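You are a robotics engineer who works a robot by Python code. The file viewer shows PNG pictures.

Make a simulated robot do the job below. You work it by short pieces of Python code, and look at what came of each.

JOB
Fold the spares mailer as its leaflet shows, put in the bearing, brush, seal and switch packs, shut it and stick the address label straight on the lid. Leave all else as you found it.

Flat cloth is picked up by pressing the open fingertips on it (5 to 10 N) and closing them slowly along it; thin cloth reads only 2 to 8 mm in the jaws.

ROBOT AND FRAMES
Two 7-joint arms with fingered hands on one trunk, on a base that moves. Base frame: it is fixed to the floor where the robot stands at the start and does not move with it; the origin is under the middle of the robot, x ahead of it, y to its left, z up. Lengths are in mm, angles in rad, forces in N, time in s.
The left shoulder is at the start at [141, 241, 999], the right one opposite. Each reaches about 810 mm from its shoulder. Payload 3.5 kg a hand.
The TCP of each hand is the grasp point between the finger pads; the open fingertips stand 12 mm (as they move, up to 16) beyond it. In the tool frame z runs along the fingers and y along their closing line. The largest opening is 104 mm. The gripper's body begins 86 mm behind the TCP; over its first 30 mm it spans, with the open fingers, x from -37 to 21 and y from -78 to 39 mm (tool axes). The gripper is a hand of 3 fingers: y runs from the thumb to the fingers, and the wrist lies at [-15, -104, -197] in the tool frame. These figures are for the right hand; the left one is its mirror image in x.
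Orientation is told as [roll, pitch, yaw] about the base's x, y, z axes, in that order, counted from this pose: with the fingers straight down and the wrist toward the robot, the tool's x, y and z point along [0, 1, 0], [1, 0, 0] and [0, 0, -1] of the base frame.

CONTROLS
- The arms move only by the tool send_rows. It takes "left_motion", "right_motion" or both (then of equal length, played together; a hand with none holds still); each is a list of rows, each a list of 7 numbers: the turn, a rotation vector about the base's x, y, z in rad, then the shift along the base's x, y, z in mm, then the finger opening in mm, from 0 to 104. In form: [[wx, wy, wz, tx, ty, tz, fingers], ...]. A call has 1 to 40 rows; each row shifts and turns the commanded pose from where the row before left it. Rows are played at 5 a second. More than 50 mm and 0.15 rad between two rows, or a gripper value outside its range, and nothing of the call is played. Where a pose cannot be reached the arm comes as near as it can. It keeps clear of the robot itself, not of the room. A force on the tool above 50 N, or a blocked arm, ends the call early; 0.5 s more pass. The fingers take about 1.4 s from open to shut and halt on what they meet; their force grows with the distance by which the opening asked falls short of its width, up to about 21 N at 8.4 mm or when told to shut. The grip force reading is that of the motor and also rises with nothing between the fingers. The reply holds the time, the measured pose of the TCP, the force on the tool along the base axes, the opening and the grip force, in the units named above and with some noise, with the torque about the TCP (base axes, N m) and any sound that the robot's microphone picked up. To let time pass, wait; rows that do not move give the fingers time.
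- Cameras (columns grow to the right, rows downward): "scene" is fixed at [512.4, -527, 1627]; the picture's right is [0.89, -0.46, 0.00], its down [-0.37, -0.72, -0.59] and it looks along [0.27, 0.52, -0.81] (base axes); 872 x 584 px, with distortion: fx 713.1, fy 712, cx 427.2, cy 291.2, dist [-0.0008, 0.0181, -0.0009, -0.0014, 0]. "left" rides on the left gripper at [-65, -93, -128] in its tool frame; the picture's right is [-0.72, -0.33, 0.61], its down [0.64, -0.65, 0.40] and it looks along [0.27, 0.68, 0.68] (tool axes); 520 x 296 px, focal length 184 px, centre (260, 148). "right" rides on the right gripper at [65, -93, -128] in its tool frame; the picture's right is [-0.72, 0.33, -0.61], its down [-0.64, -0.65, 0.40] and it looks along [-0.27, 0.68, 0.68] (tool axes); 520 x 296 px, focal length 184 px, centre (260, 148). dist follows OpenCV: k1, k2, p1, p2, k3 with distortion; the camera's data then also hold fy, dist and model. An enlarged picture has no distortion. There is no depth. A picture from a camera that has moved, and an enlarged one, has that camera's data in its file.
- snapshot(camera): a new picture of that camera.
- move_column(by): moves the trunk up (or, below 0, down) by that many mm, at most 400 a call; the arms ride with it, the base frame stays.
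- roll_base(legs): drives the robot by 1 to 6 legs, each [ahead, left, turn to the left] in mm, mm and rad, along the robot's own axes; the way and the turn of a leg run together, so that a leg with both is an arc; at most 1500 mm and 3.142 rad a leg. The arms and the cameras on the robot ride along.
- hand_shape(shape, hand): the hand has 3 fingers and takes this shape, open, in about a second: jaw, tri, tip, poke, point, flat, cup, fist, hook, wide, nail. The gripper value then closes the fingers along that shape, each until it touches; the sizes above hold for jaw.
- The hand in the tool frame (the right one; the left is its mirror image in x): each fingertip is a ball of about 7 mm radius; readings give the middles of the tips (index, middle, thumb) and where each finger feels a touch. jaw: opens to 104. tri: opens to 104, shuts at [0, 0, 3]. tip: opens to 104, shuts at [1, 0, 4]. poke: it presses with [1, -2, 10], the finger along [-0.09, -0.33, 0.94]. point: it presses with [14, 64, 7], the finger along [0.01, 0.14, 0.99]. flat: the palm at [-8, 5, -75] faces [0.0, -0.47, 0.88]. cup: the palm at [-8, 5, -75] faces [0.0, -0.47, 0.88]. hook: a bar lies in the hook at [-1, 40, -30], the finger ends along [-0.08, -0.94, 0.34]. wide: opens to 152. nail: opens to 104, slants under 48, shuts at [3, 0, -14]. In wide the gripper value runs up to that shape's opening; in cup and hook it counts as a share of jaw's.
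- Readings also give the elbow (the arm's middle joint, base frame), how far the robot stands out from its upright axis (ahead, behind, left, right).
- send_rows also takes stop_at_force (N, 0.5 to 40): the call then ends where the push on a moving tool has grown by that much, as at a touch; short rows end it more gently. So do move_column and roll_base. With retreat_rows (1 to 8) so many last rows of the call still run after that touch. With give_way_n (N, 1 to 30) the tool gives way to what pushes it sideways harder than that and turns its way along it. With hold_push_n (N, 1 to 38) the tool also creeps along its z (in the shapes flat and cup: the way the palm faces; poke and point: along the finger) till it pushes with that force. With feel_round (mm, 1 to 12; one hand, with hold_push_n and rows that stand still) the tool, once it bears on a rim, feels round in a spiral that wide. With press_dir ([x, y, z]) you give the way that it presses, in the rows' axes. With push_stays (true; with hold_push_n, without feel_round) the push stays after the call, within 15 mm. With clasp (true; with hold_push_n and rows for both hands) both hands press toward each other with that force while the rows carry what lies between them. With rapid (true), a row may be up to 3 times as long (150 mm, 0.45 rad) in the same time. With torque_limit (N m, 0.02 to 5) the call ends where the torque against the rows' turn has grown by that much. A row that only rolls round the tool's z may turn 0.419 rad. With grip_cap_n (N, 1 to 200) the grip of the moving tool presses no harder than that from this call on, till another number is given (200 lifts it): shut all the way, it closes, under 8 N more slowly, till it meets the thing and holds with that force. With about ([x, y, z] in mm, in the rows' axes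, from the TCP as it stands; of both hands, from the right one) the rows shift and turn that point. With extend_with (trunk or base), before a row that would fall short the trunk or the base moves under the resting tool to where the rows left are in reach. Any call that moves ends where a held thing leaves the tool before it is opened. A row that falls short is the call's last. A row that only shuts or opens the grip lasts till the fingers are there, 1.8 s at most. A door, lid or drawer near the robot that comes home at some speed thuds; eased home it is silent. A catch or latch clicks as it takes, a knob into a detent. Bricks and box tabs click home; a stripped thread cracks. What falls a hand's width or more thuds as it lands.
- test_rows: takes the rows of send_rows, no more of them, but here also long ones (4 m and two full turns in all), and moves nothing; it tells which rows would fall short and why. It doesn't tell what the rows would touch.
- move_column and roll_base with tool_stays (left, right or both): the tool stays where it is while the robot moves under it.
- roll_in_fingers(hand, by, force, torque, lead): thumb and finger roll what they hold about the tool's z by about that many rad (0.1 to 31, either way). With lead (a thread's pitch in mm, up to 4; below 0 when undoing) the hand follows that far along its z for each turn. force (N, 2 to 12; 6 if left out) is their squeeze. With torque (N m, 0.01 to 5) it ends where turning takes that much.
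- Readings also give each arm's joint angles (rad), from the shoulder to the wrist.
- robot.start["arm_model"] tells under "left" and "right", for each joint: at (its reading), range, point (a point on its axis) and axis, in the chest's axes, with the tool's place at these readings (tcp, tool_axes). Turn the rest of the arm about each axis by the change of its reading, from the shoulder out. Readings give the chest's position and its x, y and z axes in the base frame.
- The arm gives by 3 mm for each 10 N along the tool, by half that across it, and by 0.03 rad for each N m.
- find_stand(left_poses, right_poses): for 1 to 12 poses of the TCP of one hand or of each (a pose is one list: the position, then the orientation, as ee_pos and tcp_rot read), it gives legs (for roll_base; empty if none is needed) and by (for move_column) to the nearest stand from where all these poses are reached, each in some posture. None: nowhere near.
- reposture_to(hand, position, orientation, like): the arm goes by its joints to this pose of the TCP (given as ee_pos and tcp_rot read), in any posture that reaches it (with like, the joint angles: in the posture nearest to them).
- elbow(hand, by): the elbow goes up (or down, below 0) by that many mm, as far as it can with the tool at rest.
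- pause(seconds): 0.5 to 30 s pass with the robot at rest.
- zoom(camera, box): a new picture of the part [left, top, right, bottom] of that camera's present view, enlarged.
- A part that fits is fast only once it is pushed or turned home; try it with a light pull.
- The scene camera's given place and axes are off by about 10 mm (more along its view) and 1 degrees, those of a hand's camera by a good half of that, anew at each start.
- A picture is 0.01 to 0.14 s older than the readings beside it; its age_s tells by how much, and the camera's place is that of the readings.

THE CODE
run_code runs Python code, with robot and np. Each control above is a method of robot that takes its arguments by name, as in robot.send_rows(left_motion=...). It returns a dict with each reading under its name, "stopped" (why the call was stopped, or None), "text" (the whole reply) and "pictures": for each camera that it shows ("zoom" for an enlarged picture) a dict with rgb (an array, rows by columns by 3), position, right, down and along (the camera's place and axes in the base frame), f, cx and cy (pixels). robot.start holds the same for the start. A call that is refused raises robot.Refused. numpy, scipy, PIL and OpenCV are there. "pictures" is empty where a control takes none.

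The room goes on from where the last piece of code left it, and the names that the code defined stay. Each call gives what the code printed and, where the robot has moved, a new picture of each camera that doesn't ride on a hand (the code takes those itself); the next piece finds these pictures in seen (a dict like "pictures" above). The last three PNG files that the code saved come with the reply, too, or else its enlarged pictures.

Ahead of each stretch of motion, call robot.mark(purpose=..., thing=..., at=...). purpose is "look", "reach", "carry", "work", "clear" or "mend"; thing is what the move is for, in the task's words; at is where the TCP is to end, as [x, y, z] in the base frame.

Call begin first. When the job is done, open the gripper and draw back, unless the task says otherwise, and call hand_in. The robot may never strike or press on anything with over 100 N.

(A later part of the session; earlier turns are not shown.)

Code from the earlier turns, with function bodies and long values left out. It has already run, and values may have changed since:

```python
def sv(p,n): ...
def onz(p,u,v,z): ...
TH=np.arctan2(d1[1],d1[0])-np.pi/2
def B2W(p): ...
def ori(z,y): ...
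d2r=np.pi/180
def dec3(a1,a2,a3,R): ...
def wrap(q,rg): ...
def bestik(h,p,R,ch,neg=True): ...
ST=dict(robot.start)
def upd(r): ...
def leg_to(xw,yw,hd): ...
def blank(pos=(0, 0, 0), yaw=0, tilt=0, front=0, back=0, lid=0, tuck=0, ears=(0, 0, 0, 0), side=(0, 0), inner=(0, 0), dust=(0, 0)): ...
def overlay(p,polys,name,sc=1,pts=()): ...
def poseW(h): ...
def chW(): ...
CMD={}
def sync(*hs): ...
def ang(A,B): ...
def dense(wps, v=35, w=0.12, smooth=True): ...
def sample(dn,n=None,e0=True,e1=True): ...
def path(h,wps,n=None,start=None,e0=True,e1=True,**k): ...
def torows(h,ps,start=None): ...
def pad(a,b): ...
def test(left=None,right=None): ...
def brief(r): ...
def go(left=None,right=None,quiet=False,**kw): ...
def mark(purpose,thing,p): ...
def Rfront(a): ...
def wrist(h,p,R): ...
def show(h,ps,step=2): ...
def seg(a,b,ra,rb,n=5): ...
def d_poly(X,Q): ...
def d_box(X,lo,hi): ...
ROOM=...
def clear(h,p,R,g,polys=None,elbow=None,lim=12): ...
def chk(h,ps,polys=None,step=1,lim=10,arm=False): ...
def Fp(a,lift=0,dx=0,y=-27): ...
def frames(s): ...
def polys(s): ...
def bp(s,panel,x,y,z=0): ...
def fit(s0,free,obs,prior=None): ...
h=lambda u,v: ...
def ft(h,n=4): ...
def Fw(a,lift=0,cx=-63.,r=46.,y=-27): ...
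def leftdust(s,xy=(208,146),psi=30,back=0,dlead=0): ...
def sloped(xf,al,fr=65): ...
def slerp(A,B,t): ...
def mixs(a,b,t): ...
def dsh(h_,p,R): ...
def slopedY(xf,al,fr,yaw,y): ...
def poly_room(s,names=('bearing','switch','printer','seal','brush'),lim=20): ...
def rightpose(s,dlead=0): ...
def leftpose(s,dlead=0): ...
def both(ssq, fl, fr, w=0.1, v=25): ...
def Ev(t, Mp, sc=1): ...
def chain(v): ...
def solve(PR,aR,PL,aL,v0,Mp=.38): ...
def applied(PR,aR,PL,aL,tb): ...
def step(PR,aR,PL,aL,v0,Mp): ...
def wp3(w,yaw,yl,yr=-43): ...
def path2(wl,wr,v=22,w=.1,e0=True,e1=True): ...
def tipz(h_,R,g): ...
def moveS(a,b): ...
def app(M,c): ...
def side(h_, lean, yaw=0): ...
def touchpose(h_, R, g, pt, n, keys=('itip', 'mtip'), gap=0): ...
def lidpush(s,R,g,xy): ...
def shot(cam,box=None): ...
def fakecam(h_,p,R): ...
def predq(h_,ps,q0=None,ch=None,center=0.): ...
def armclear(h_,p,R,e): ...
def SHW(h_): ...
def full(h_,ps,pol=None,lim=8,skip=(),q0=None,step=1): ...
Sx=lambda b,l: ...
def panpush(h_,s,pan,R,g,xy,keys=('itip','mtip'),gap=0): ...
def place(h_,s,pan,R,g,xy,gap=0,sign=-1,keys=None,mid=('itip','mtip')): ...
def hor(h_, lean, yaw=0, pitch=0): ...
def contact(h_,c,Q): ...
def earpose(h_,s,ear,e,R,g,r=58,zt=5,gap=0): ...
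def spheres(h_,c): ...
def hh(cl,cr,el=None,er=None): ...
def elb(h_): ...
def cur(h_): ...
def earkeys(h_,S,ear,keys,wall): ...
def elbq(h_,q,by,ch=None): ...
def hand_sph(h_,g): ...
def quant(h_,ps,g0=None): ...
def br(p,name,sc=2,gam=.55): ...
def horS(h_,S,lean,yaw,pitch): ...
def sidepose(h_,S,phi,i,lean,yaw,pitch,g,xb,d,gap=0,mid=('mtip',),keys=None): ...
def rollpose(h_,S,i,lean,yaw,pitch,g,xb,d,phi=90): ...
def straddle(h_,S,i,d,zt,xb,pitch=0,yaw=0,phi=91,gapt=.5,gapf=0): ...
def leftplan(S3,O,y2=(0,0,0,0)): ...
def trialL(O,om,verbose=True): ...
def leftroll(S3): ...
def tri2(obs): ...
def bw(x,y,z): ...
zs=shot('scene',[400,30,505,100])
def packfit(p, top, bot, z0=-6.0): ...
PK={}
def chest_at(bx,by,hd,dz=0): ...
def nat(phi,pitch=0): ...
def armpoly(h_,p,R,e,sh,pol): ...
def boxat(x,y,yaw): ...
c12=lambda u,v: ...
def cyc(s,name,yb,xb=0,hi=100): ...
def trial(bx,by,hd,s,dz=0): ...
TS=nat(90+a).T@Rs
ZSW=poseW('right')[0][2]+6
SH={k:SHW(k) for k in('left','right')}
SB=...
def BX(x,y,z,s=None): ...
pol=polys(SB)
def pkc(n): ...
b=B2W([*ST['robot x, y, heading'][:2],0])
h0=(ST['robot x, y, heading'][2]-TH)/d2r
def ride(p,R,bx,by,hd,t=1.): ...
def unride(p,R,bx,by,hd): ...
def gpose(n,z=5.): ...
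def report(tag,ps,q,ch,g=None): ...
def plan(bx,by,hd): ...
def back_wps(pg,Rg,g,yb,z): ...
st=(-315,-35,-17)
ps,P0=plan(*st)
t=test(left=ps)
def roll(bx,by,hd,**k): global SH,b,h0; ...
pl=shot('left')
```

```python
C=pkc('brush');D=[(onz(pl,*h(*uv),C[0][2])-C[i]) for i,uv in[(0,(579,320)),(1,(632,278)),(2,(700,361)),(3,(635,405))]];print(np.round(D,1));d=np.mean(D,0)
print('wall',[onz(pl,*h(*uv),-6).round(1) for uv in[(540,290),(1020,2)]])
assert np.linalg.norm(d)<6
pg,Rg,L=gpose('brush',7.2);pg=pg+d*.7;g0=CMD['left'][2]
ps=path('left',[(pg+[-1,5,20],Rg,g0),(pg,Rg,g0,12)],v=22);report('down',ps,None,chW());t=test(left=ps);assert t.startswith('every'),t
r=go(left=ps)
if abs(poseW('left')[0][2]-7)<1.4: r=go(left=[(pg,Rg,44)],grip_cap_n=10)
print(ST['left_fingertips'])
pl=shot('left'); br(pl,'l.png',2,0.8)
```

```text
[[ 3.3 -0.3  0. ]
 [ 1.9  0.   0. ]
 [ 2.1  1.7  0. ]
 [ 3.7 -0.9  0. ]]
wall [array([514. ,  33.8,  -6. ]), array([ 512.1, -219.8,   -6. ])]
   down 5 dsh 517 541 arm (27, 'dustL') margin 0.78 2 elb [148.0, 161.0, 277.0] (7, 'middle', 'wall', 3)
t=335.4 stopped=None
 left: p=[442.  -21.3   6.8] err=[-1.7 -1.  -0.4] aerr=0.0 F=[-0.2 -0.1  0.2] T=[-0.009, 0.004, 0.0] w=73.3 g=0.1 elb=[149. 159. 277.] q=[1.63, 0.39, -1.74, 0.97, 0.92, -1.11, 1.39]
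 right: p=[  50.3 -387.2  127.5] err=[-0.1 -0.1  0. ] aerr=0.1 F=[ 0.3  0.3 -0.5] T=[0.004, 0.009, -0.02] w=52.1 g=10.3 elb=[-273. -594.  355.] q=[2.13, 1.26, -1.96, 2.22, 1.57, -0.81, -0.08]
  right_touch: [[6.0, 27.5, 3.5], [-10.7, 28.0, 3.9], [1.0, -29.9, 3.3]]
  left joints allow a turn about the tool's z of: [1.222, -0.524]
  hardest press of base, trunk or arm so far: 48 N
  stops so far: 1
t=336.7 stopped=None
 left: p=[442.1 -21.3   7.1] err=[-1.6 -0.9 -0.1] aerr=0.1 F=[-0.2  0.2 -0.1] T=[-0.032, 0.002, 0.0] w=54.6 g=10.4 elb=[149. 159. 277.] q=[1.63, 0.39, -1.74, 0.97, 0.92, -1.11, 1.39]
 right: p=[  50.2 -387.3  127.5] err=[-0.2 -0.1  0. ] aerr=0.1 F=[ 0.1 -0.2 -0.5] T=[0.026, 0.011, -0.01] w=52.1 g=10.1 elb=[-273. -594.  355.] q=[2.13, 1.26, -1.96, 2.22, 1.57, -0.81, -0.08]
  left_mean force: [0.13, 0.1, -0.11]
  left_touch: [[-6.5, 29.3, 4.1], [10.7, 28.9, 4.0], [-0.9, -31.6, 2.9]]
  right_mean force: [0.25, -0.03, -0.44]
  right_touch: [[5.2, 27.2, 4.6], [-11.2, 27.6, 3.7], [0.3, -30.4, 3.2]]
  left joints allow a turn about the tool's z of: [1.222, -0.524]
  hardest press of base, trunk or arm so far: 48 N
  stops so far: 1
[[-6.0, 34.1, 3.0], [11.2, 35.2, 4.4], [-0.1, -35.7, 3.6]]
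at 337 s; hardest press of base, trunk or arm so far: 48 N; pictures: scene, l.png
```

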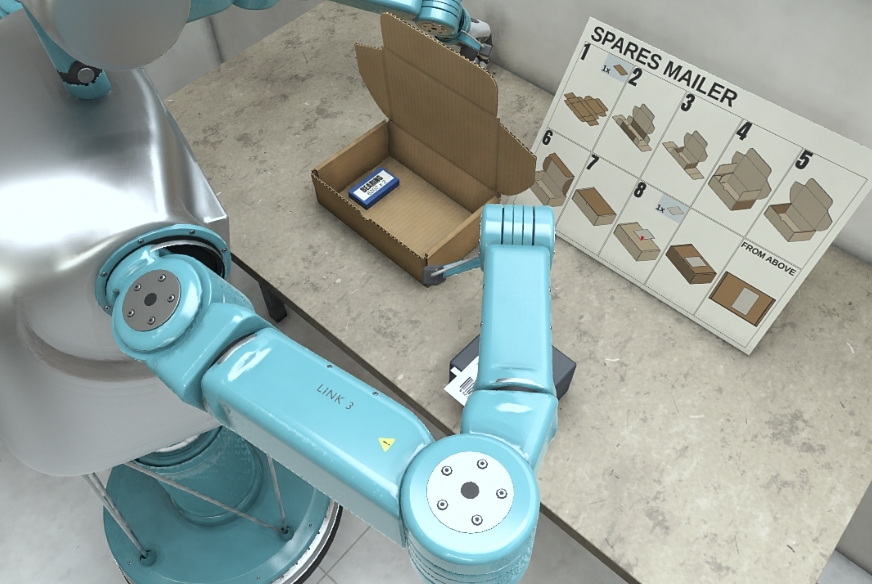

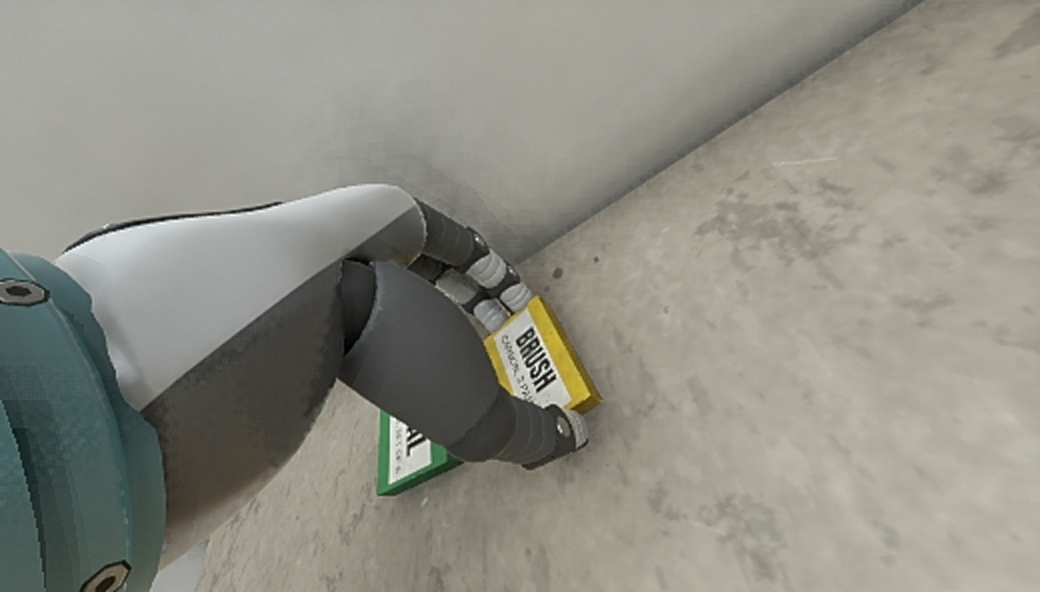

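```python
del ROOM['brush']
p,R,g=CMD['left'];ps=path('left',back_wps(p,R,g,23.5,9.9),v=38);report('back',ps,None,chW(),59)
print(full('left',[(a_[0],a_[1],59) for a_ in ps],pol,10,skip=('table','base'))[-1][0].round(2),min(hh(a_,CMD['right'],None,elb('right')) for a_ in ps))
t=test(left=ps);print(t);assert t.startswith('every')
mark('carry','brush pack',ps[-1][0])
r=go(left=ps)
pl=shot('left'); br(pl,'l.png',2,0.8)
zb=shot('scene',[280,10,560,305]); overlay(zb,polys(SB),'b.png')
```

```text
back 26 dsh 256 532 arm (41, 'dustL') margin 0.08 4 elb [145.0, 131.0, 276.0] (15, 'middle', 'dustL', 13)
left 26 rows; arm clearance (124, 'wall') at 0 joint margin 0.08 end elbow [145. 131. 276.] q [1.7, 0.3, -1.9, 2.1, 0.7, -1.7, 2.1]
[ 1.6  0.3 -1.9  2.1  0.8 -1.7  2.1] (137, 'cam', 'index')
every row is in reach
left fingertips at the last pose, as now bent (base frame): [[836.0, 167.0, 793.0], [831.0, 184.0, 793.0], [768.0, 150.0, 794.0]]
t=342.4 stopped=None
 left: p=[ 122.3 -128.    10. ] err=[-1.6 -0.   0.1] aerr=0.2 F=[0.1 0.2 0.5] T=[0.015, -0.017, 0.0] w=53.6 g=10.2 elb=[146. 128. 280.] q=[1.66, 0.27, -1.88, 2.08, 0.76, -1.7, 2.16]
 right: p=[  50.4 -387.3  127.4] err=[-0.  -0.1 -0.1] aerr=0.1 F=[ 0.  -0.4  0.4] T=[-0.026, -0.011, -0.01] w=52.1 g=9.7 elb=[-273. -594.  355.] q=[2.13, 1.26, -1.96, 2.22, 1.57, -0.81, -0.08]
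  left_touch: [[-6.5, 29.9, 3.4], [11.6, 30.1, 3.9], [0.4, -31.0, 2.2]]
  right_touch: [[6.1, 28.2, 4.3], [-10.6, 27.8, 4.4], [0.8, -30.8, 2.8]]
  left joints allow a turn about the tool's z of: [1.571, -1.047]
  hardest press of base, trunk or arm so far: 48 N
  stops so far: 1
at 342 s; hardest press of base, trunk or arm so far: 48 N; pictures: scene, l.png, b.png
```

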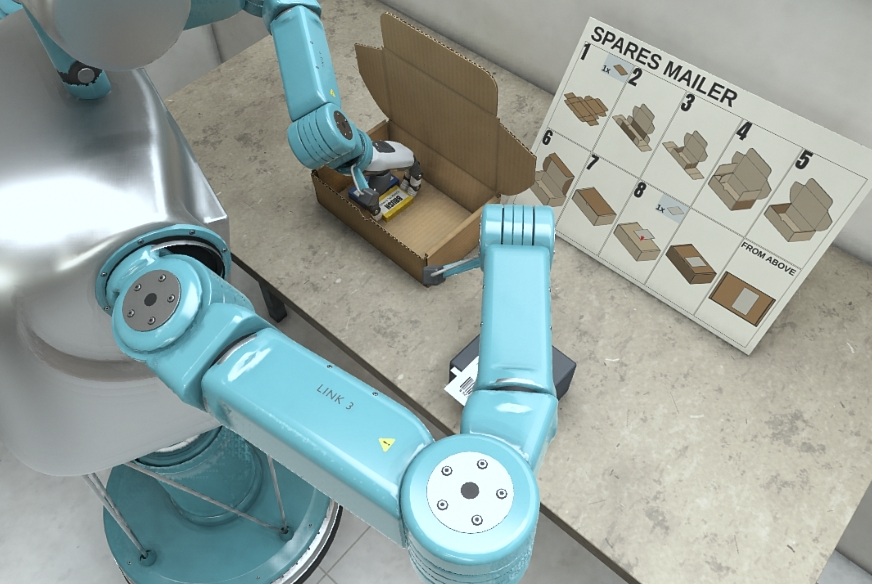

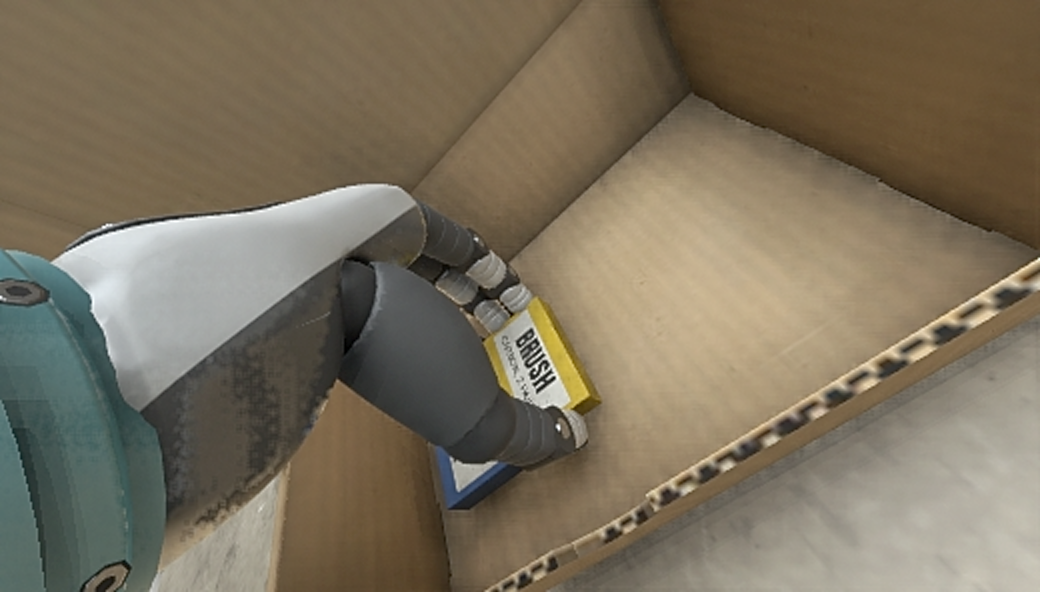

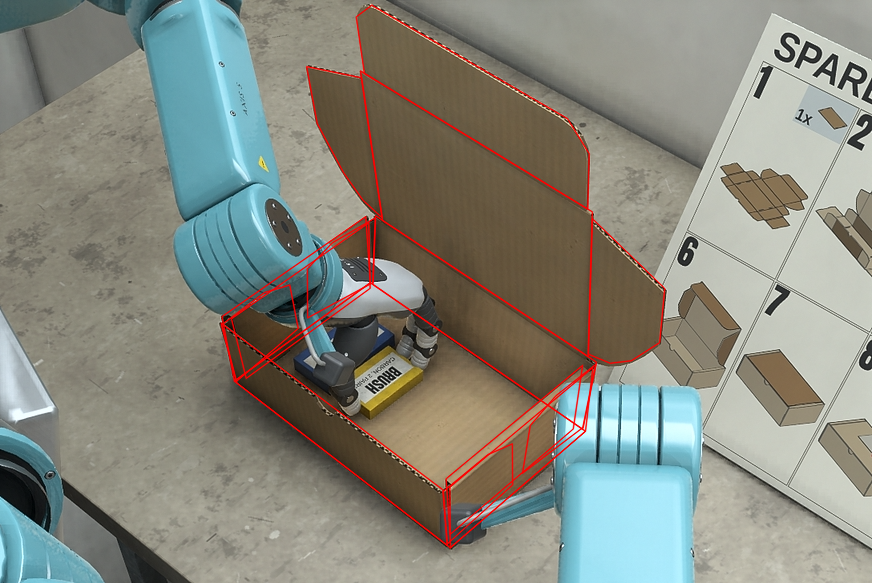

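```python
PK['seal'][:2]+=[2,.3]
p,R,g=CMD['left'];pg,Rg,L=gpose('seal',7.)
w=back_wps(pg,Rg,69,23.5,9.9)
wl=[(p+[0,0,1.5],R,69),(BX(-1,25,60),R,69)]+[w[4][:3],w[3][:3],w[2][:3],(np.array([335,122,72.]),nat(-12),69),(pg+[-4,5,34],Rg,69)]
ps=quant('left',path('left',wl,v=38));report('seal',ps+[(pg,Rg,69)],None,chW());t=test(left=ps+[(pg,Rg,69)]);print(t);assert t.startswith('every')
mark('reach','seal pack',pg)
r=go(left=ps)
pl=shot('left'); br(pl,'l.png',2,0.8)
overlay(pl,{'s':np.array(pkc('seal'))},'b.png',2)
```

```text
seal 26 dsh 254 510 arm (71, 'dustL') margin 0.07 4 elb [137.0, 251.0, 288.0] (8, 'middle', 'wall', 25)
every row is in reach
left fingertips at the last pose, as now bent (base frame): [[1060.0, 465.0, 790.0], [1053.0, 481.0, 790.0], [994.0, 441.0, 791.0]]
t=348.5 stopped=None
 left: p=[436.   68.   41.2] err=[-0.8 -1.3  0.2] aerr=0.3 F=[ 0.2 -0.3 -0.1] T=[-0.017, -0.015, -0.02] w=69.6 g=0.1 elb=[131. 263. 306.] q=[1.74, 0.74, -1.77, 1.3, 0.99, -1.01, 1.17]
 right: p=[  50.4 -387.4  127.5] err=[ 0.  -0.2  0. ] aerr=0.1 F=[ 0.1 -1.1 -0.2] T=[0.009, -0.004, -0.01] w=52.1 g=10.2 elb=[-273. -594.  353.] q=[2.14, 1.26, -1.96, 2.23, 1.57, -0.82, -0.08]
  right_touch: [[5.7, 27.9, 4.0], [-11.1, 28.2, 3.8], [0.9, -29.9, 3.1]]
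  left joints allow a turn about the tool's z of: [1.222, -1.047]
  hardest press of base, trunk or arm so far: 48 N
  stops so far: 1
at 348 s; hardest press of base, trunk or arm so far: 48 N; pictures: scene, l.png, b.png
```

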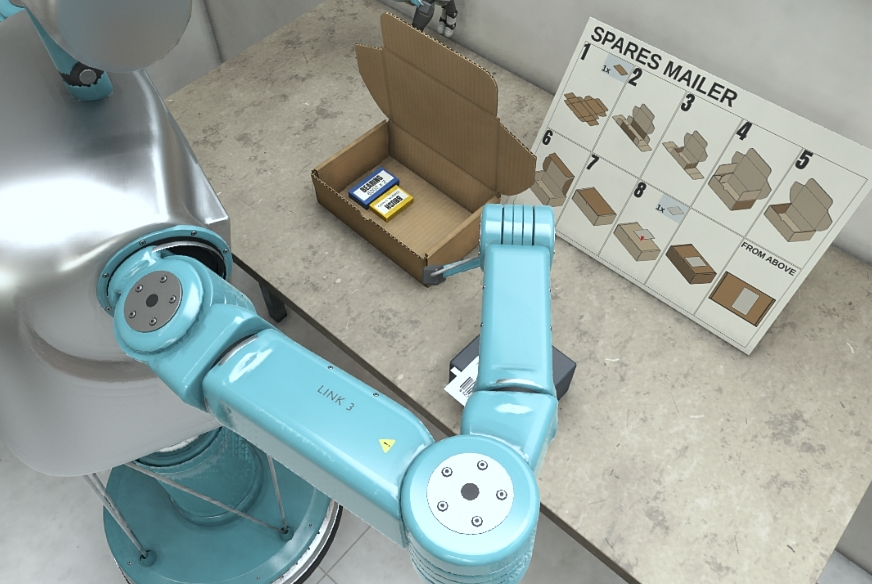

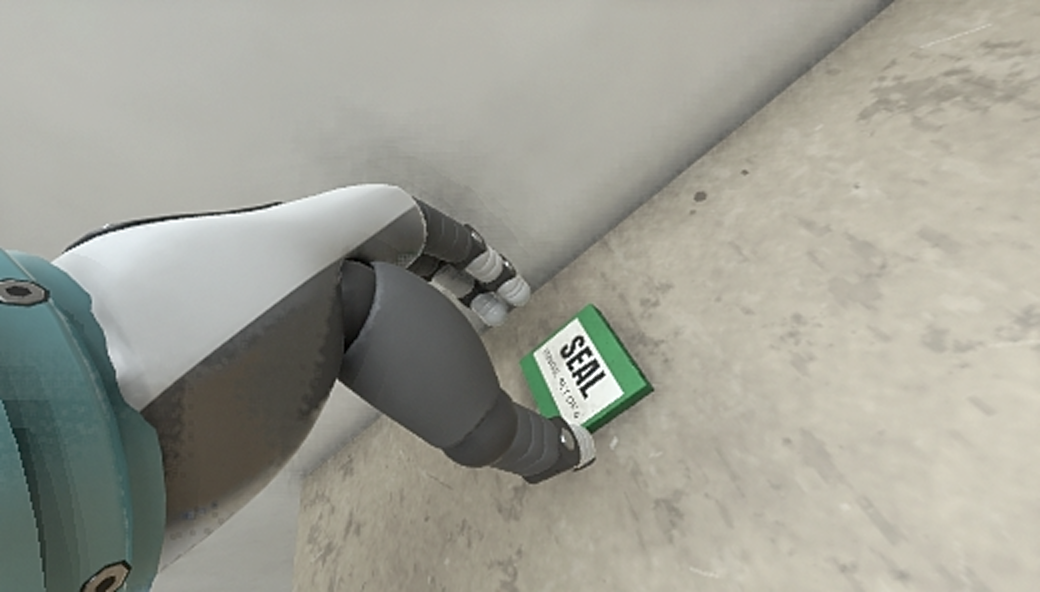

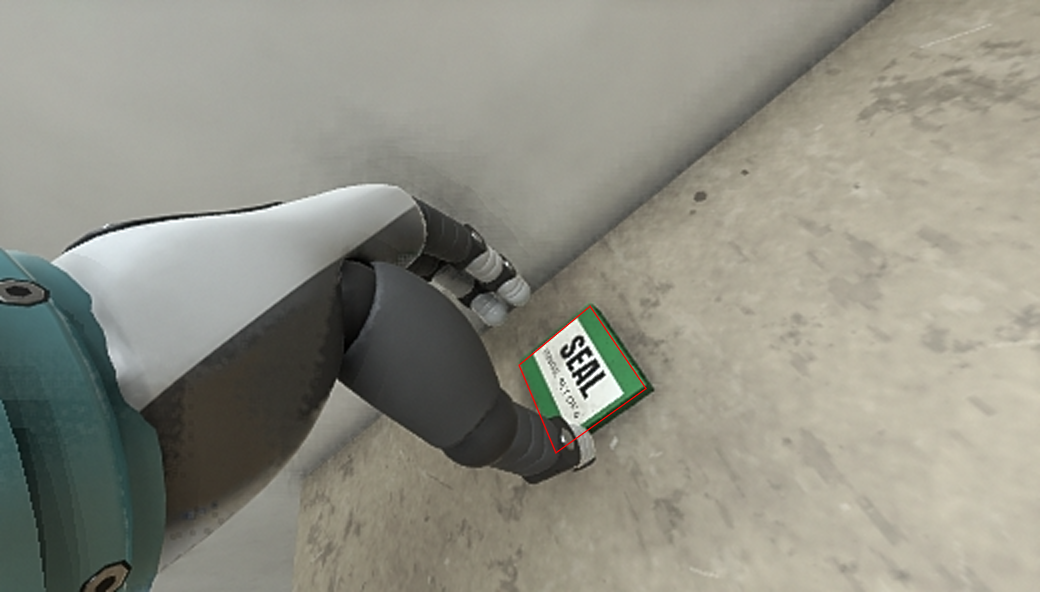

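```python
g0=CMD['left'][2];pg=pg+[1,0,0]
r=go(left=path('left',[(pg,Rg,g0)],v=15))
if abs(poseW('left')[0][2]-7)<1.4: r=go(left=[(pg,Rg,40)],grip_cap_n=10)
print(ST['left_fingertips'])
pl=shot('left'); br(pl,'l.png',2,0.8)
zb=shot('scene',[300,130,480,270]); sv(zb,'b.png')
```

```text
t=349.6 stopped=None
 left: p=[442.5  63.3   8.1] err=[ 0.7 -1.   1.1] aerr=0.2 F=[-0.1 -1.3  0. ] T=[0.019, -0.007, -0.05] w=69.6 g=0.0 elb=[137. 248. 289.] q=[1.66, 0.68, -1.79, 1.2, 0.96, -0.93, 1.19]
 right: p=[  50.4 -387.3  127.4] err=[-0.  -0.1 -0.1] aerr=0.1 F=[-0.6 -0.3  0.1] T=[0.028, 0.043, 0.02] w=52.1 g=10.2 elb=[-272. -593.  356.] q=[2.13, 1.26, -1.96, 2.22, 1.57, -0.81, -0.08]
  right_touch: [[6.1, 27.6, 3.9], [-11.1, 27.9, 3.8], [0.9, -30.0, 3.5]]
  left joints allow a turn about the tool's z of: [0.524, -1.047]
  hardest press of base, trunk or arm so far: 48 N
  stops so far: 1
t=350.9 stopped=None
 left: p=[442.3  63.6   8.3] err=[ 0.5 -0.7  1.3] aerr=0.3 F=[-0.   0.2  0.1] T=[0.011, 0.028, -0.01] w=50.6 g=9.6 elb=[137. 248. 289.] q=[1.67, 0.68, -1.79, 1.2, 0.96, -0.93, 1.19]
 right: p=[  50.3 -387.2  127.5] err=[-0.1 -0.1  0. ] aerr=0.1 F=[-0.2  1.1 -0.2] T=[-0.019, 0.007, 0.01] w=52.1 g=10.4 elb=[-272. -593.  356.] q=[2.13, 1.26, -1.96, 2.22, 1.57, -0.81, -0.08]
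  left_mean force: [0.11, -0.11, -0.17]
  left_touch: [[-6.1, 28.3, 3.7], [11.4, 27.0, 4.0], [-0.1, -28.7, 3.1]]
  right_mean force: [0.04, 0.02, -0.17]
  right_touch: [[5.9, 28.4, 4.4], [-10.3, 28.1, 4.3], [1.4, -30.3, 2.0]]
  left joints allow a turn about the tool's z of: [0.524, -1.047]
  hardest press of base, trunk or arm so far: 48 N
  stops so far: 1
[[-6.3, 33.7, 4.5], [11.1, 31.7, 3.7], [0.5, -34.1, 3.0]]
at 351 s; hardest press of base, trunk or arm so far: 48 N; pictures: scene, l.png, b.png
```

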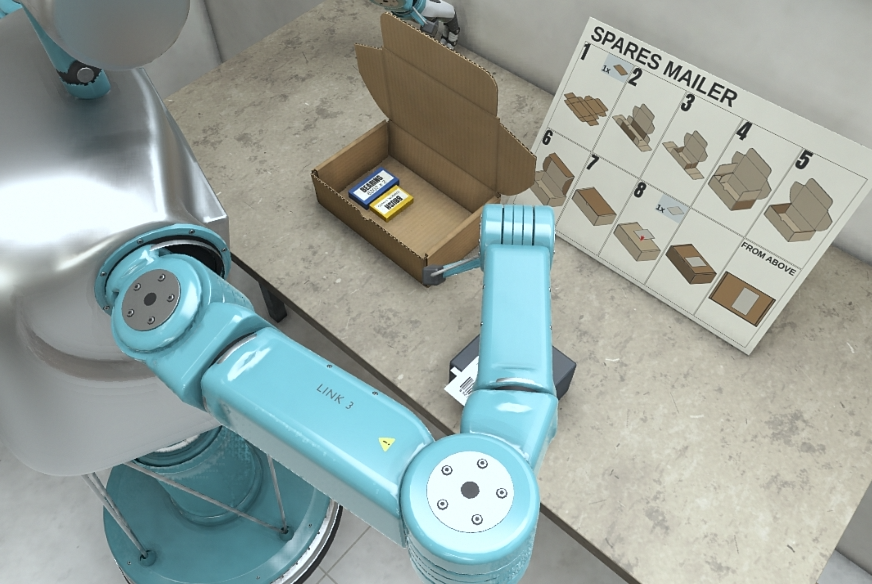

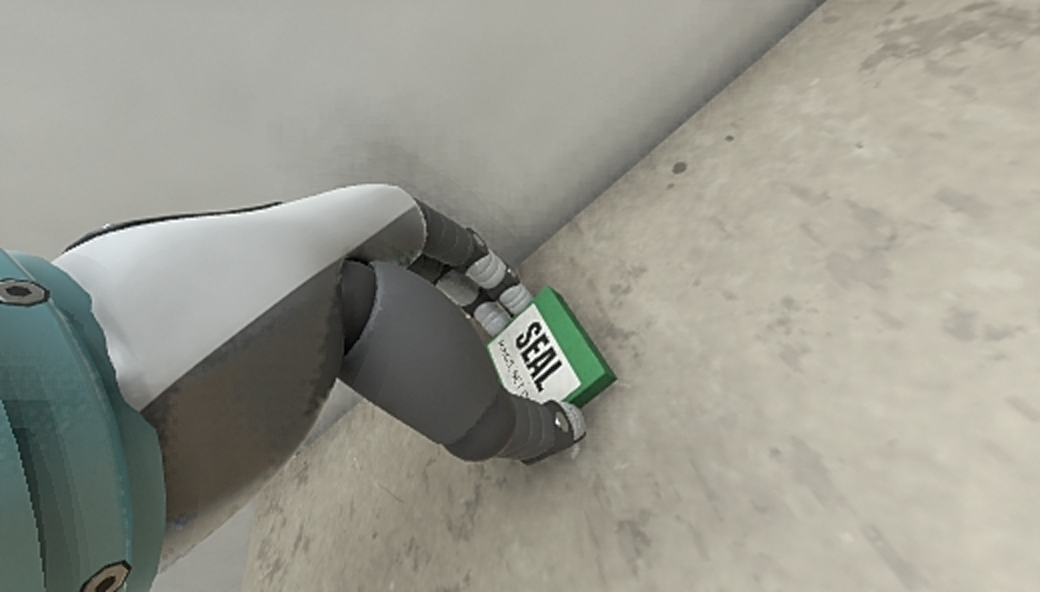

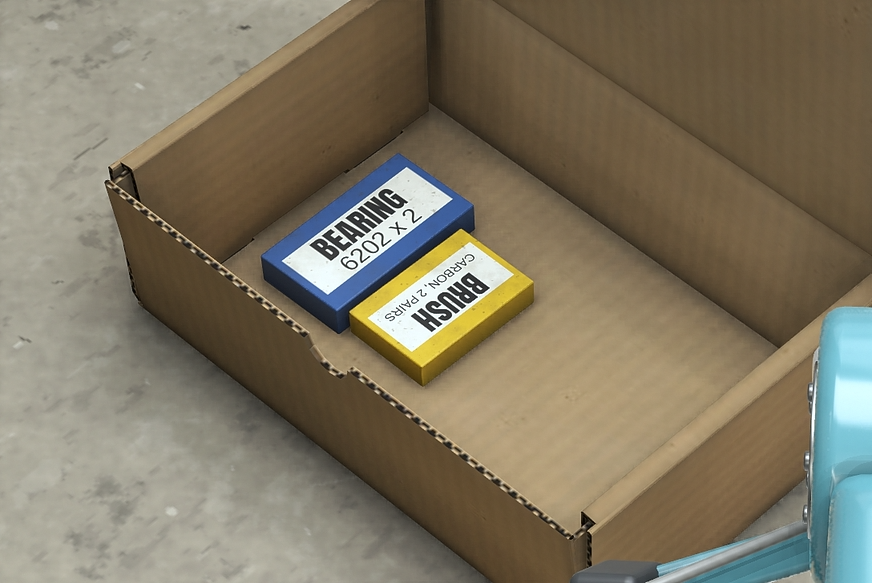

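```python
Cb=[onz(zb,*uv,8.7) for uv in[(462,229),(535,282),(422,368),(349,310)]];Fi=np.linalg.inv(frames(SB)['base']);print('brush in box',[(Fi@[*c,1])[:2].round(1) for c in Cb])
del ROOM['seal']
p,R,g=CMD['left'];st=(-387,-133,-2)
mark('carry','seal pack',BX(0,-28,11))
r=go(left=path('left',[(p+[-8,4,46],R,g)],v=18))
assert ST['left_width']>45
print([clear('left',*ride(*poseW('left'),*st,t_),55,pol,ride(elb('left'),np.eye(3),*st,t_)[0],25) for t_ in(.3,.6,1)],[clear('right',*ride(*poseW('right'),*st,t_),57,pol,None,25) for t_ in(.5,1)])
pl=shot('left'); br(pl,'l.png',2,0.8)
```

```text
brush in box [array([27.6, 47.1]), array([27.2,  7.6]), array([-32.3,   8.3]), array([-31. ,  48.7])]
t=352.1 stopped=None
 left: p=[431.3  67.3  52. ] err=[-2.5 -1.  -1. ] aerr=0.2 F=[-0.1 -0.2 -0.6] T=[-0.006, 0.013, -0.02] w=50.1 g=10.7 elb=[135. 270. 309.] q=[1.74, 0.75, -1.76, 1.33, 0.98, -1.03, 1.18]
 right: p=[  50.3 -387.2  127.4] err=[-0.1 -0.1 -0.1] aerr=0.1 F=[ 0.6 -0.7 -0.3] T=[0.041, -0.005, 0.01] w=52.1 g=10.0 elb=[-272. -593.  356.] q=[2.13, 1.26, -1.96, 2.22, 1.57, -0.81, -0.08]
  left_touch: [[-5.9, 28.1, 3.8], [11.0, 26.8, 3.7], [0.1, -28.2, 3.1]]
  right_touch: [[5.7, 27.2, 3.6], [-11.4, 27.7, 3.8], [1.1, -30.2, 2.7]]
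  left joints allow a turn about the tool's z of: [1.396, -1.222]
  hardest press of base, trunk or arm so far: 48 N
  stops so far: 1
[[], [], []] [[], []]
at 352 s; hardest press of base, trunk or arm so far: 48 N; pictures: scene, l.png
```

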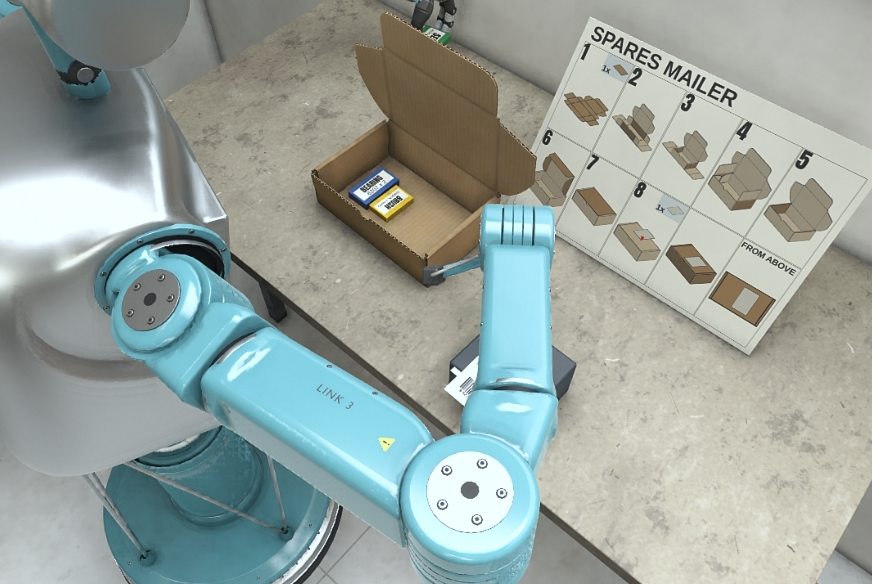

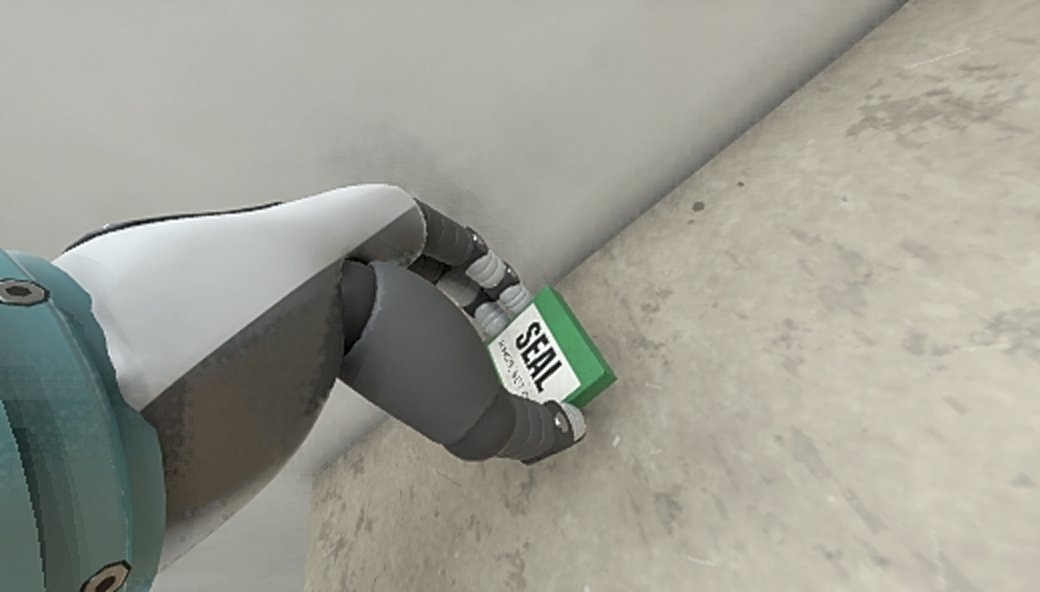

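```python
r=roll(*st,stop_at_force=10)
p,R,g=CMD['left'];Rp=nat(SB['yaw']);pp=BX(0,-27.5,11.0)
wl=[(np.array([175,128,92.]),nat(2),g),(BX(-8,160,104),Rp,g),(BX(-6,0,100),Rp,g),(BX(-1,-26,58),Rp,g,30),(pp+[0,0,18],Rp,g,24),(pp,Rp,g,12)]
ps=path('left',wl,v=38);report('in',ps,None,chW(),55);print(min(hh(a_,CMD['right'],None,elb('right')) for a_ in ps))
o=full('left',[(a_[0],a_[1],55) for a_ in ps],pol,10,skip=('table','base'));t=test(left=ps);print(t)
```

```text
t=355.1 stopped=None
 left: p=[305.6 165.6  53.2] err=[0. 0. 0.] aerr=0.0 F=[-0.5  0.6 -0.6] T=[0.021, -0.03, 0.0] w=49.8 g=9.6 elb=[-37. 274. 306.] q=[1.74, 0.75, -1.76, 1.33, 0.99, -1.03, 1.18]
 right: p=[  62.  -377.9  127.2] err=[0. 0. 0.] aerr=0.0 F=[-0.5 -0.5  0.3] T=[-0.006, 0.013, 0.01] w=52.1 g=10.2 elb=[-192. -662.  354.] q=[2.13, 1.26, -1.96, 2.22, 1.57, -0.81, -0.08]
  left_touch: [[-7.0, 28.0, 4.3], [11.0, 26.6, 4.3], [0.7, -27.6, 2.5]]
  right_touch: [[5.6, 27.8, 4.1], [-11.8, 27.9, 4.0], [0.9, -29.3, 2.7]]
  hardest press of base, trunk or arm so far: 48 N
  stops so far: 1
[-387.5 -134.5    0. ] -1.6482571773343289 {'left': array([-283.1,  100.7,  324.9]), 'right': array([-297.8, -380. ,  324.9])}
   in 18 dsh 308 473 arm (92, 'front') margin 0.29 4 elb [16.0, 111.0, 279.0] (23, 'mtip', 'innerL', 9)
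(80, 'cam', 'index')
left 18 rows; arm clearance (164, 'table') at 17 joint margin 0.29 end elbow [ 16. 111. 279.] q [1.7, 0.2, -1.8, 1.8, 0.7, -1.4, 1.8]
every row is in reach
left fingertips at the last pose, as now bent (base frame): [[851.0, 118.0, 793.0], [845.0, 135.0, 793.0], [787.0, 104.0, 794.0]]
at 355 s; hardest press of base, trunk or arm so far: 48 N; pictures: scene
```

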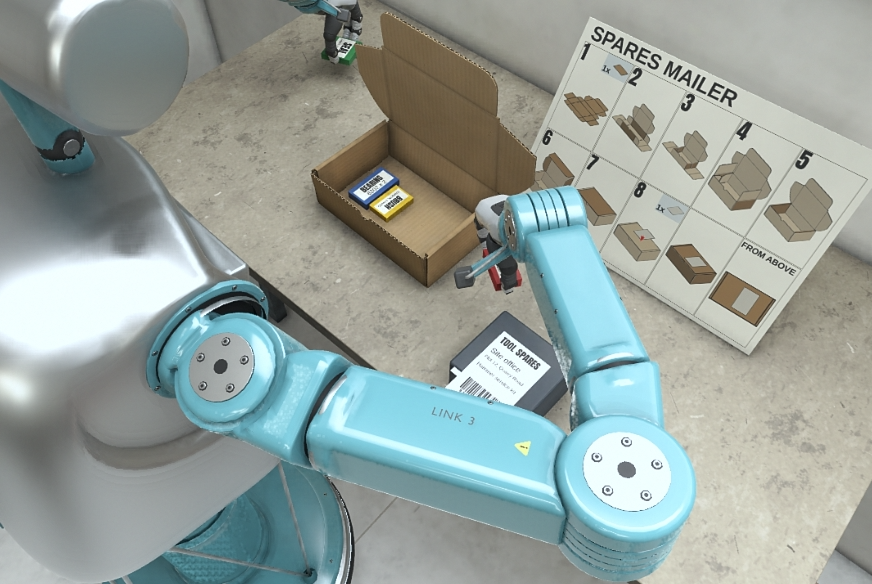

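```python
mark('carry','seal pack',pp)
r=go(left=ps)
pl=shot('left'); br(pl,'l.png',2,0.8)
zb=shot('scene',[280,10,560,305]); overlay(zb,polys(SB),'b.png')
```

```text
t=359.1 stopped=None
 left: p=[ 120.8 -179.2   10.9] err=[-1.3 -0.3 -0.1] aerr=0.3 F=[-0.1 -0.8 -0.9] T=[-0.017, -0.015, 0.03] w=49.7 g=9.4 elb=[ 15. 112. 277.] q=[1.64, 0.16, -1.81, 1.76, 0.73, -1.42, 1.76]
 right: p=[  62.1 -377.9  127.3] err=[ 0.1 -0.   0.1] aerr=0.1 F=[-0.5  0.2 -0.7] T=[-0.011, -0.028, -0.02] w=52.1 g=10.4 elb=[-193. -662.  355.] q=[2.13, 1.26, -1.96, 2.22, 1.57, -0.81, -0.08]
  left_touch: [[-5.3, 27.9, 4.2], [10.9, 27.4, 3.9], [1.5, -27.1, 2.9]]
  right_touch: [[6.1, 27.8, 3.8], [-10.5, 28.1, 4.2], [0.0, -30.3, 2.5]]
  left joints allow a turn about the tool's z of: [1.047, -1.745]
  hardest press of base, trunk or arm so far: 48 N
  stops so far: 1
at 359 s; hardest press of base, trunk or arm so far: 48 N; pictures: scene, l.png, b.png
```

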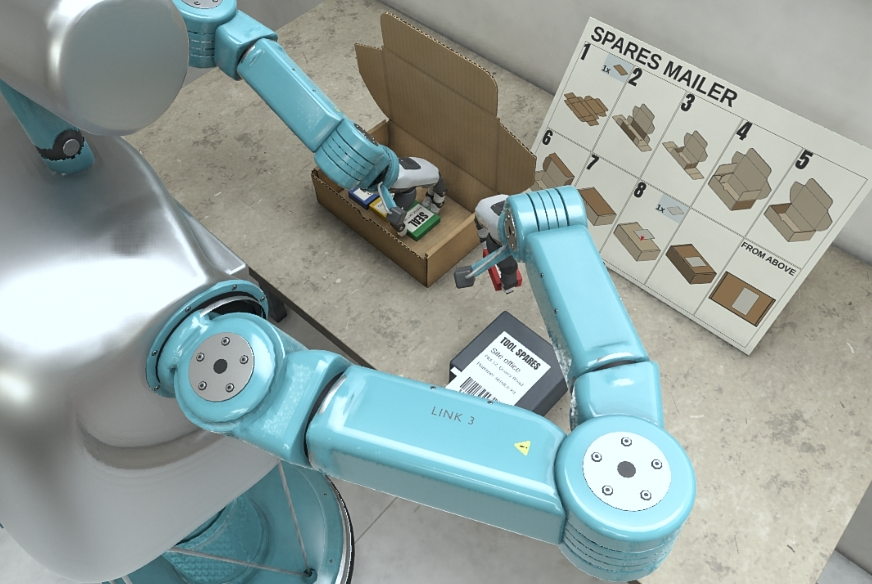

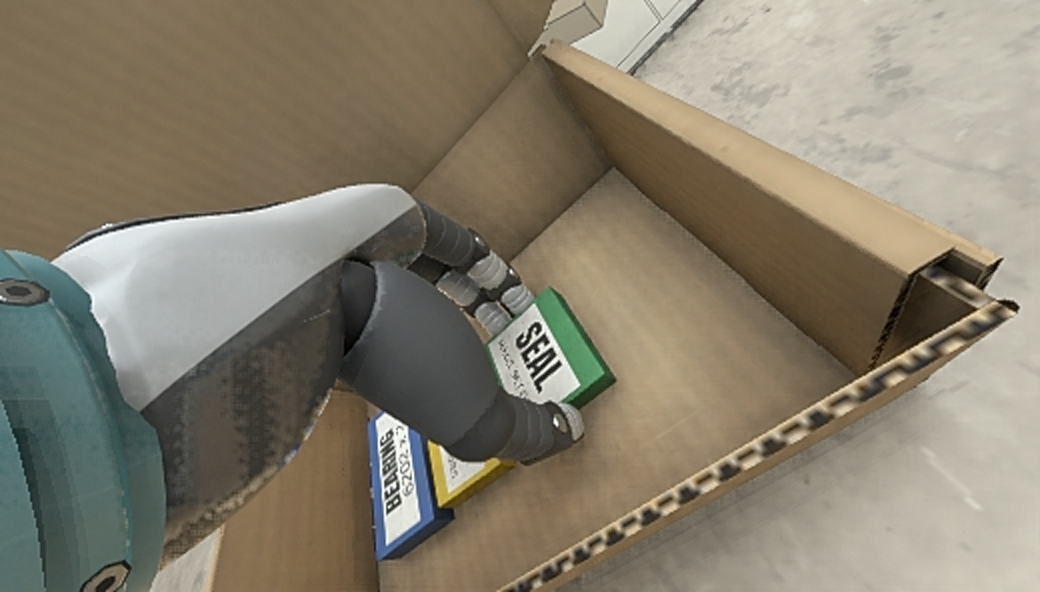

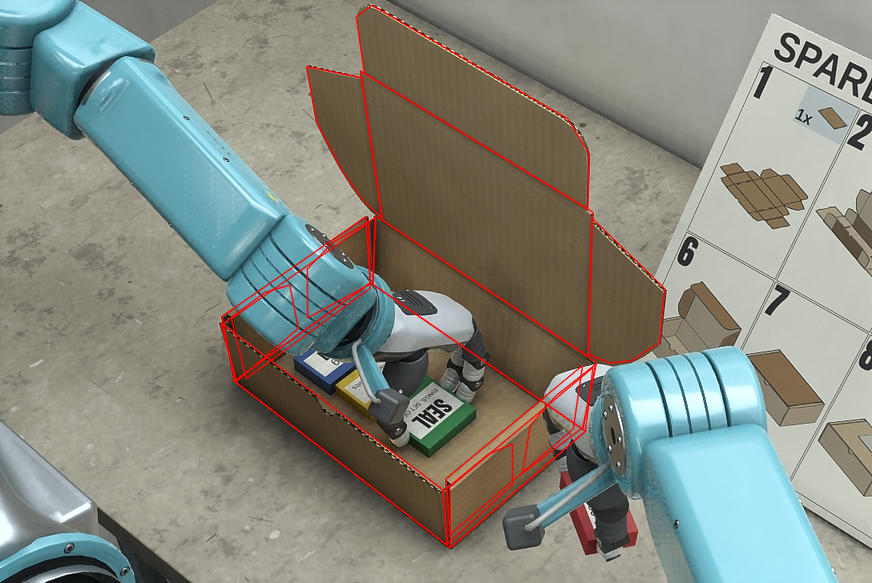

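```python
def st_(s,**k):
    s=dict(s)
    if 'lam' in k: s['lid']=k.pop('lam')+90-s['back']
    s.update(k);return s
def tuckpose(s,th,de,lam,g,a=36,y=55,ep=30,back=0):
    s1=st_(s,lam=lam,tuck=th);P=bp(s1,'tuck',297+a,y);Rt=frames(st_(s,lam=lam,tuck=th+de))['tuck'][:3,:3]
    R=Rt@ori([-np.cos(ep*d2r),-np.sin(ep*d2r),0],[0,0,-1]);return (P-R[:,2]*(3.5+back),R,g)
lam0=SB['lid']+SB['back']-90
PROF=[(0,14,lam0),(5,26,lam0-1),(25,27,-1),(45,24,-8),(68,11,-14),(90,-5,-18),(105,-12,-18)]
p,R,g=CMD['left'];T0=tuckpose(SB,0,14,lam0,40);Ta=tuckpose(SB,0,14,lam0,44,back=52)
print(T0[0],Ta[0],lam0)
wl=[(p+[0,0,1.5],R,64),(BX(-3,-22,60),R,64),(BX(-14,20,150),slerp(R,Ta[1],.3),56),(BX(-6,66,265),slerp(R,Ta[1],.8),46),(Ta[0]+[-14,4,10],Ta[1],44),(*tuckpose(SB,0,14,lam0,42,back=24)[:2],42,20),(*T0,12)]
pl_=quant('left',path('left',wl,v=38));ol=full('left',pl_,pol,9,skip=('table','base'))
print([dsh('left',a_[0],a_[1]) for a_ in pl_])
p,R,g=CMD['right'];Rp=nat(SB['yaw'])@TS;pp=BX(0,-73,ZSW-3+.0)
wr=[(BX(-26,-150,120),slerp(R,Rp,.6),g),(BX(-4,-78,92),Rp,g),(pp+[0,0,24],Rp,g,26),(pp,Rp,g,12)]
pr_=[CMD['right']]*6+path('right',wr,v=36);or_=full('right',[(a_[0],a_[1],57) for a_ in pr_],pol,9,skip=('table','base'))
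print([dsh('right',a_[0],a_[1]) for a_ in pr_])
A,B=pad(pl_,pr_);oa,ob=pad(ol,or_);print([hh(a_,b_,x_[1],y_[1])[0] for a_,b_,x_,y_ in zip(A,B,oa,ob)])
print(test(left=pl_,right=pr_))
fold=path('left',[tuckpose(SB,*x_,0) for x_ in PROF[1:]],start=T0,v=14,w=.1);of=full('left',fold,None,8,q0=ol[-1][0])
print([dsh('left',a_[0],a_[1]) for a_ in fold],[hh(a_,pr_[-1],x_[1],or_[-1][1])[0] for a_,x_ in zip(fold,of)],[x_[0][5].round(1) for x_ in of])
for x_ in PROF: print(x_,clear('left',*tuckpose(SB,*x_,3),polys(st_(SB,lam=x_[2],tuck=x_[0])),None,8)[:6])
```

```text
[192.5 -97.1 253.6] [178.7 -70.6 296.1] 5.093559706369135
left 17 rows; arm clearance (164, 'table') at 0 joint margin 0.2 end elbow [-41. 283. 335.] q [1.8, 0.8, -1.4, 2.1, 0.8, -1.0, 1.6]
[415, 415, 409, 395, 371, 341, 319, 303, 291, 286, 298, 320, 329, 334, 338, 340, 341]
right 21 rows; arm clearance (130, 'printer') at 20 joint margin 0.21 end elbow [ -10. -473.  316.] q [1.8, 0.4, -2.0, 2.0, 0.8, -1.4, 1.8]
[310, 310, 310, 310, 310, 310, 305, 297, 292, 289, 290, 294, 304, 319, 338, 351, 357, 365, 369, 372, 373]
[85, 85, 84, 85, 110, 147, 179, 196, 197, 201, 207, 209, 185, 144, 107, 88, 93, 108, 119, 126, 129]
every row is in reach
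left fingertips at the last pose, as now bent (base frame): [[886.0, 220.0, 1050.0], [883.0, 234.0, 1042.0], [826.0, 205.0, 1027.0]]
right fingertips at the last pose, as now bent (base frame): [[862.0, 89.0, 795.0], [869.0, 73.0, 797.0], [801.0, 61.0, 796.0]]
left 13 rows; arm clearance (108, 'table') at 12 joint margin 0.27 end elbow [-72. 275. 194.] q [1.2, 0.7, -1.5, 2.0, -1.1, -0.9, 2.2]
[335, 324, 315, 308, 304, 304, 306, 315, 327, 342, 353, 365, 372] [124, 113, 103, 94, 85, 76, 69, 63, 59, 48, 37, 27, 23] [np.float64(-1.0), np.float64(-1.0), np.float64(-1.0), np.float64(-1.0), np.float64(-1.0), np.float64(-1.0), np.float64(-1.0), np.float64(-1.0), np.float64(-0.9), np.float64(-0.9), np.float64(-0.9), np.float64(-0.9), np.float64(-0.9)]
(0, 14, np.float64(5.093559706369135)) [(-1, 'itip', 'tuck'), (0, 'index', 'tuck'), (0, 'ttip', 'tuck'), (1, 'mtip', 'tuck'), (7, 'middle', 'tuck')]
(5, 26, np.float64(4.093559706369135)) [(-6, 'index', 'tuck'), (-2, 'itip', 'tuck'), (-1, 'ttip', 'tuck'), (1, 'mtip', 'tuck'), (5, 'middle', 'tuck')]
(25, 27, -1) [(-6, 'index', 'tuck'), (-3, 'itip', 'tuck'), (-1, 'ttip', 'tuck'), (1, 'mtip', 'tuck'), (5, 'middle', 'tuck')]
(45, 24, -8) [(-5, 'index', 'tuck'), (-2, 'itip', 'tuck'), (-1, 'ttip', 'tuck'), (1, 'mtip', 'tuck'), (5, 'middle', 'tuck')]
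(68, 11, -14) [(-1, 'itip', 'tuck'), (0, 'ttip', 'tuck'), (1, 'index', 'tuck'), (1, 'mtip', 'tuck'), (7, 'thumb', 'tuck'), (8, 'middle', 'tuck')]
(90, -5, -18) [(-1, 'mtip', 'tuck'), (0, 'itip', 'tuck'), (0, 'ttip', 'tuck'), (3, 'thumb', 'tuck'), (5, 'index', 'tuck')]
(105, -12, -18) [(-2, 'mtip', 'tuck'), (-1, 'ttip', 'tuck'), (0, 'itip', 'tuck'), (1, 'thumb', 'tuck'), (7, 'index', 'tuck')]
at 359 s; hardest press of base, trunk or arm so far: 48 N; pictures: scene
```

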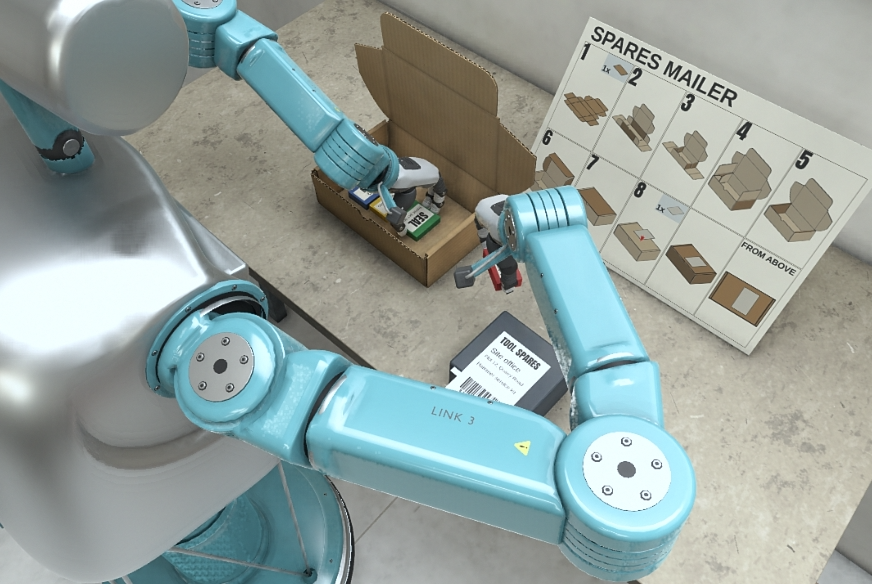

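```python
mark('carry','switch pack',pp)
r=go(left=pl_,right=pr_)
pl=shot('left'); overlay(pl,{k:pol[k] for k in('tuck','lid','dustL','dustR')},'l.png',2)
pr=shot('right'); br(pr,'r.png',2,0.8)
```

```text
t=364.4 stopped=None
 left: p=[191.5 -98.1 252.5] err=[-1.  -0.9 -1.1] aerr=0.1 F=[ 0.3 -0.2  0.3] T=[0.041, -0.005, 0.0] w=42.0 g=0.1 elb=[-41. 281. 334.] q=[1.81, 0.77, -1.43, 2.09, 0.76, -1.03, 1.63]
 right: p=[ 120.3 -224.9   11.8] err=[-0.2 -0.5 -0.4] aerr=0.3 F=[0.2 0.3 0.9] T=[0.002, 0.032, -0.02] w=52.1 g=9.4 elb=[ -10. -474.  312.] q=[1.79, 0.37, -1.97, 1.96, 0.76, -1.38, 1.77]
  right_touch: [[5.8, 28.2, 3.3], [-11.6, 27.7, 4.4], [-0.2, -29.8, 3.4]]
  left joints allow a turn about the tool's z of: [0.698, -1.92]
  right joints allow a turn about the tool's z of: [1.745, -1.047]
  hardest press of base, trunk or arm so far: 48 N
  stops so far: 1
at 364 s; hardest press of base, trunk or arm so far: 48 N; pictures: scene, l.png, r.png
```

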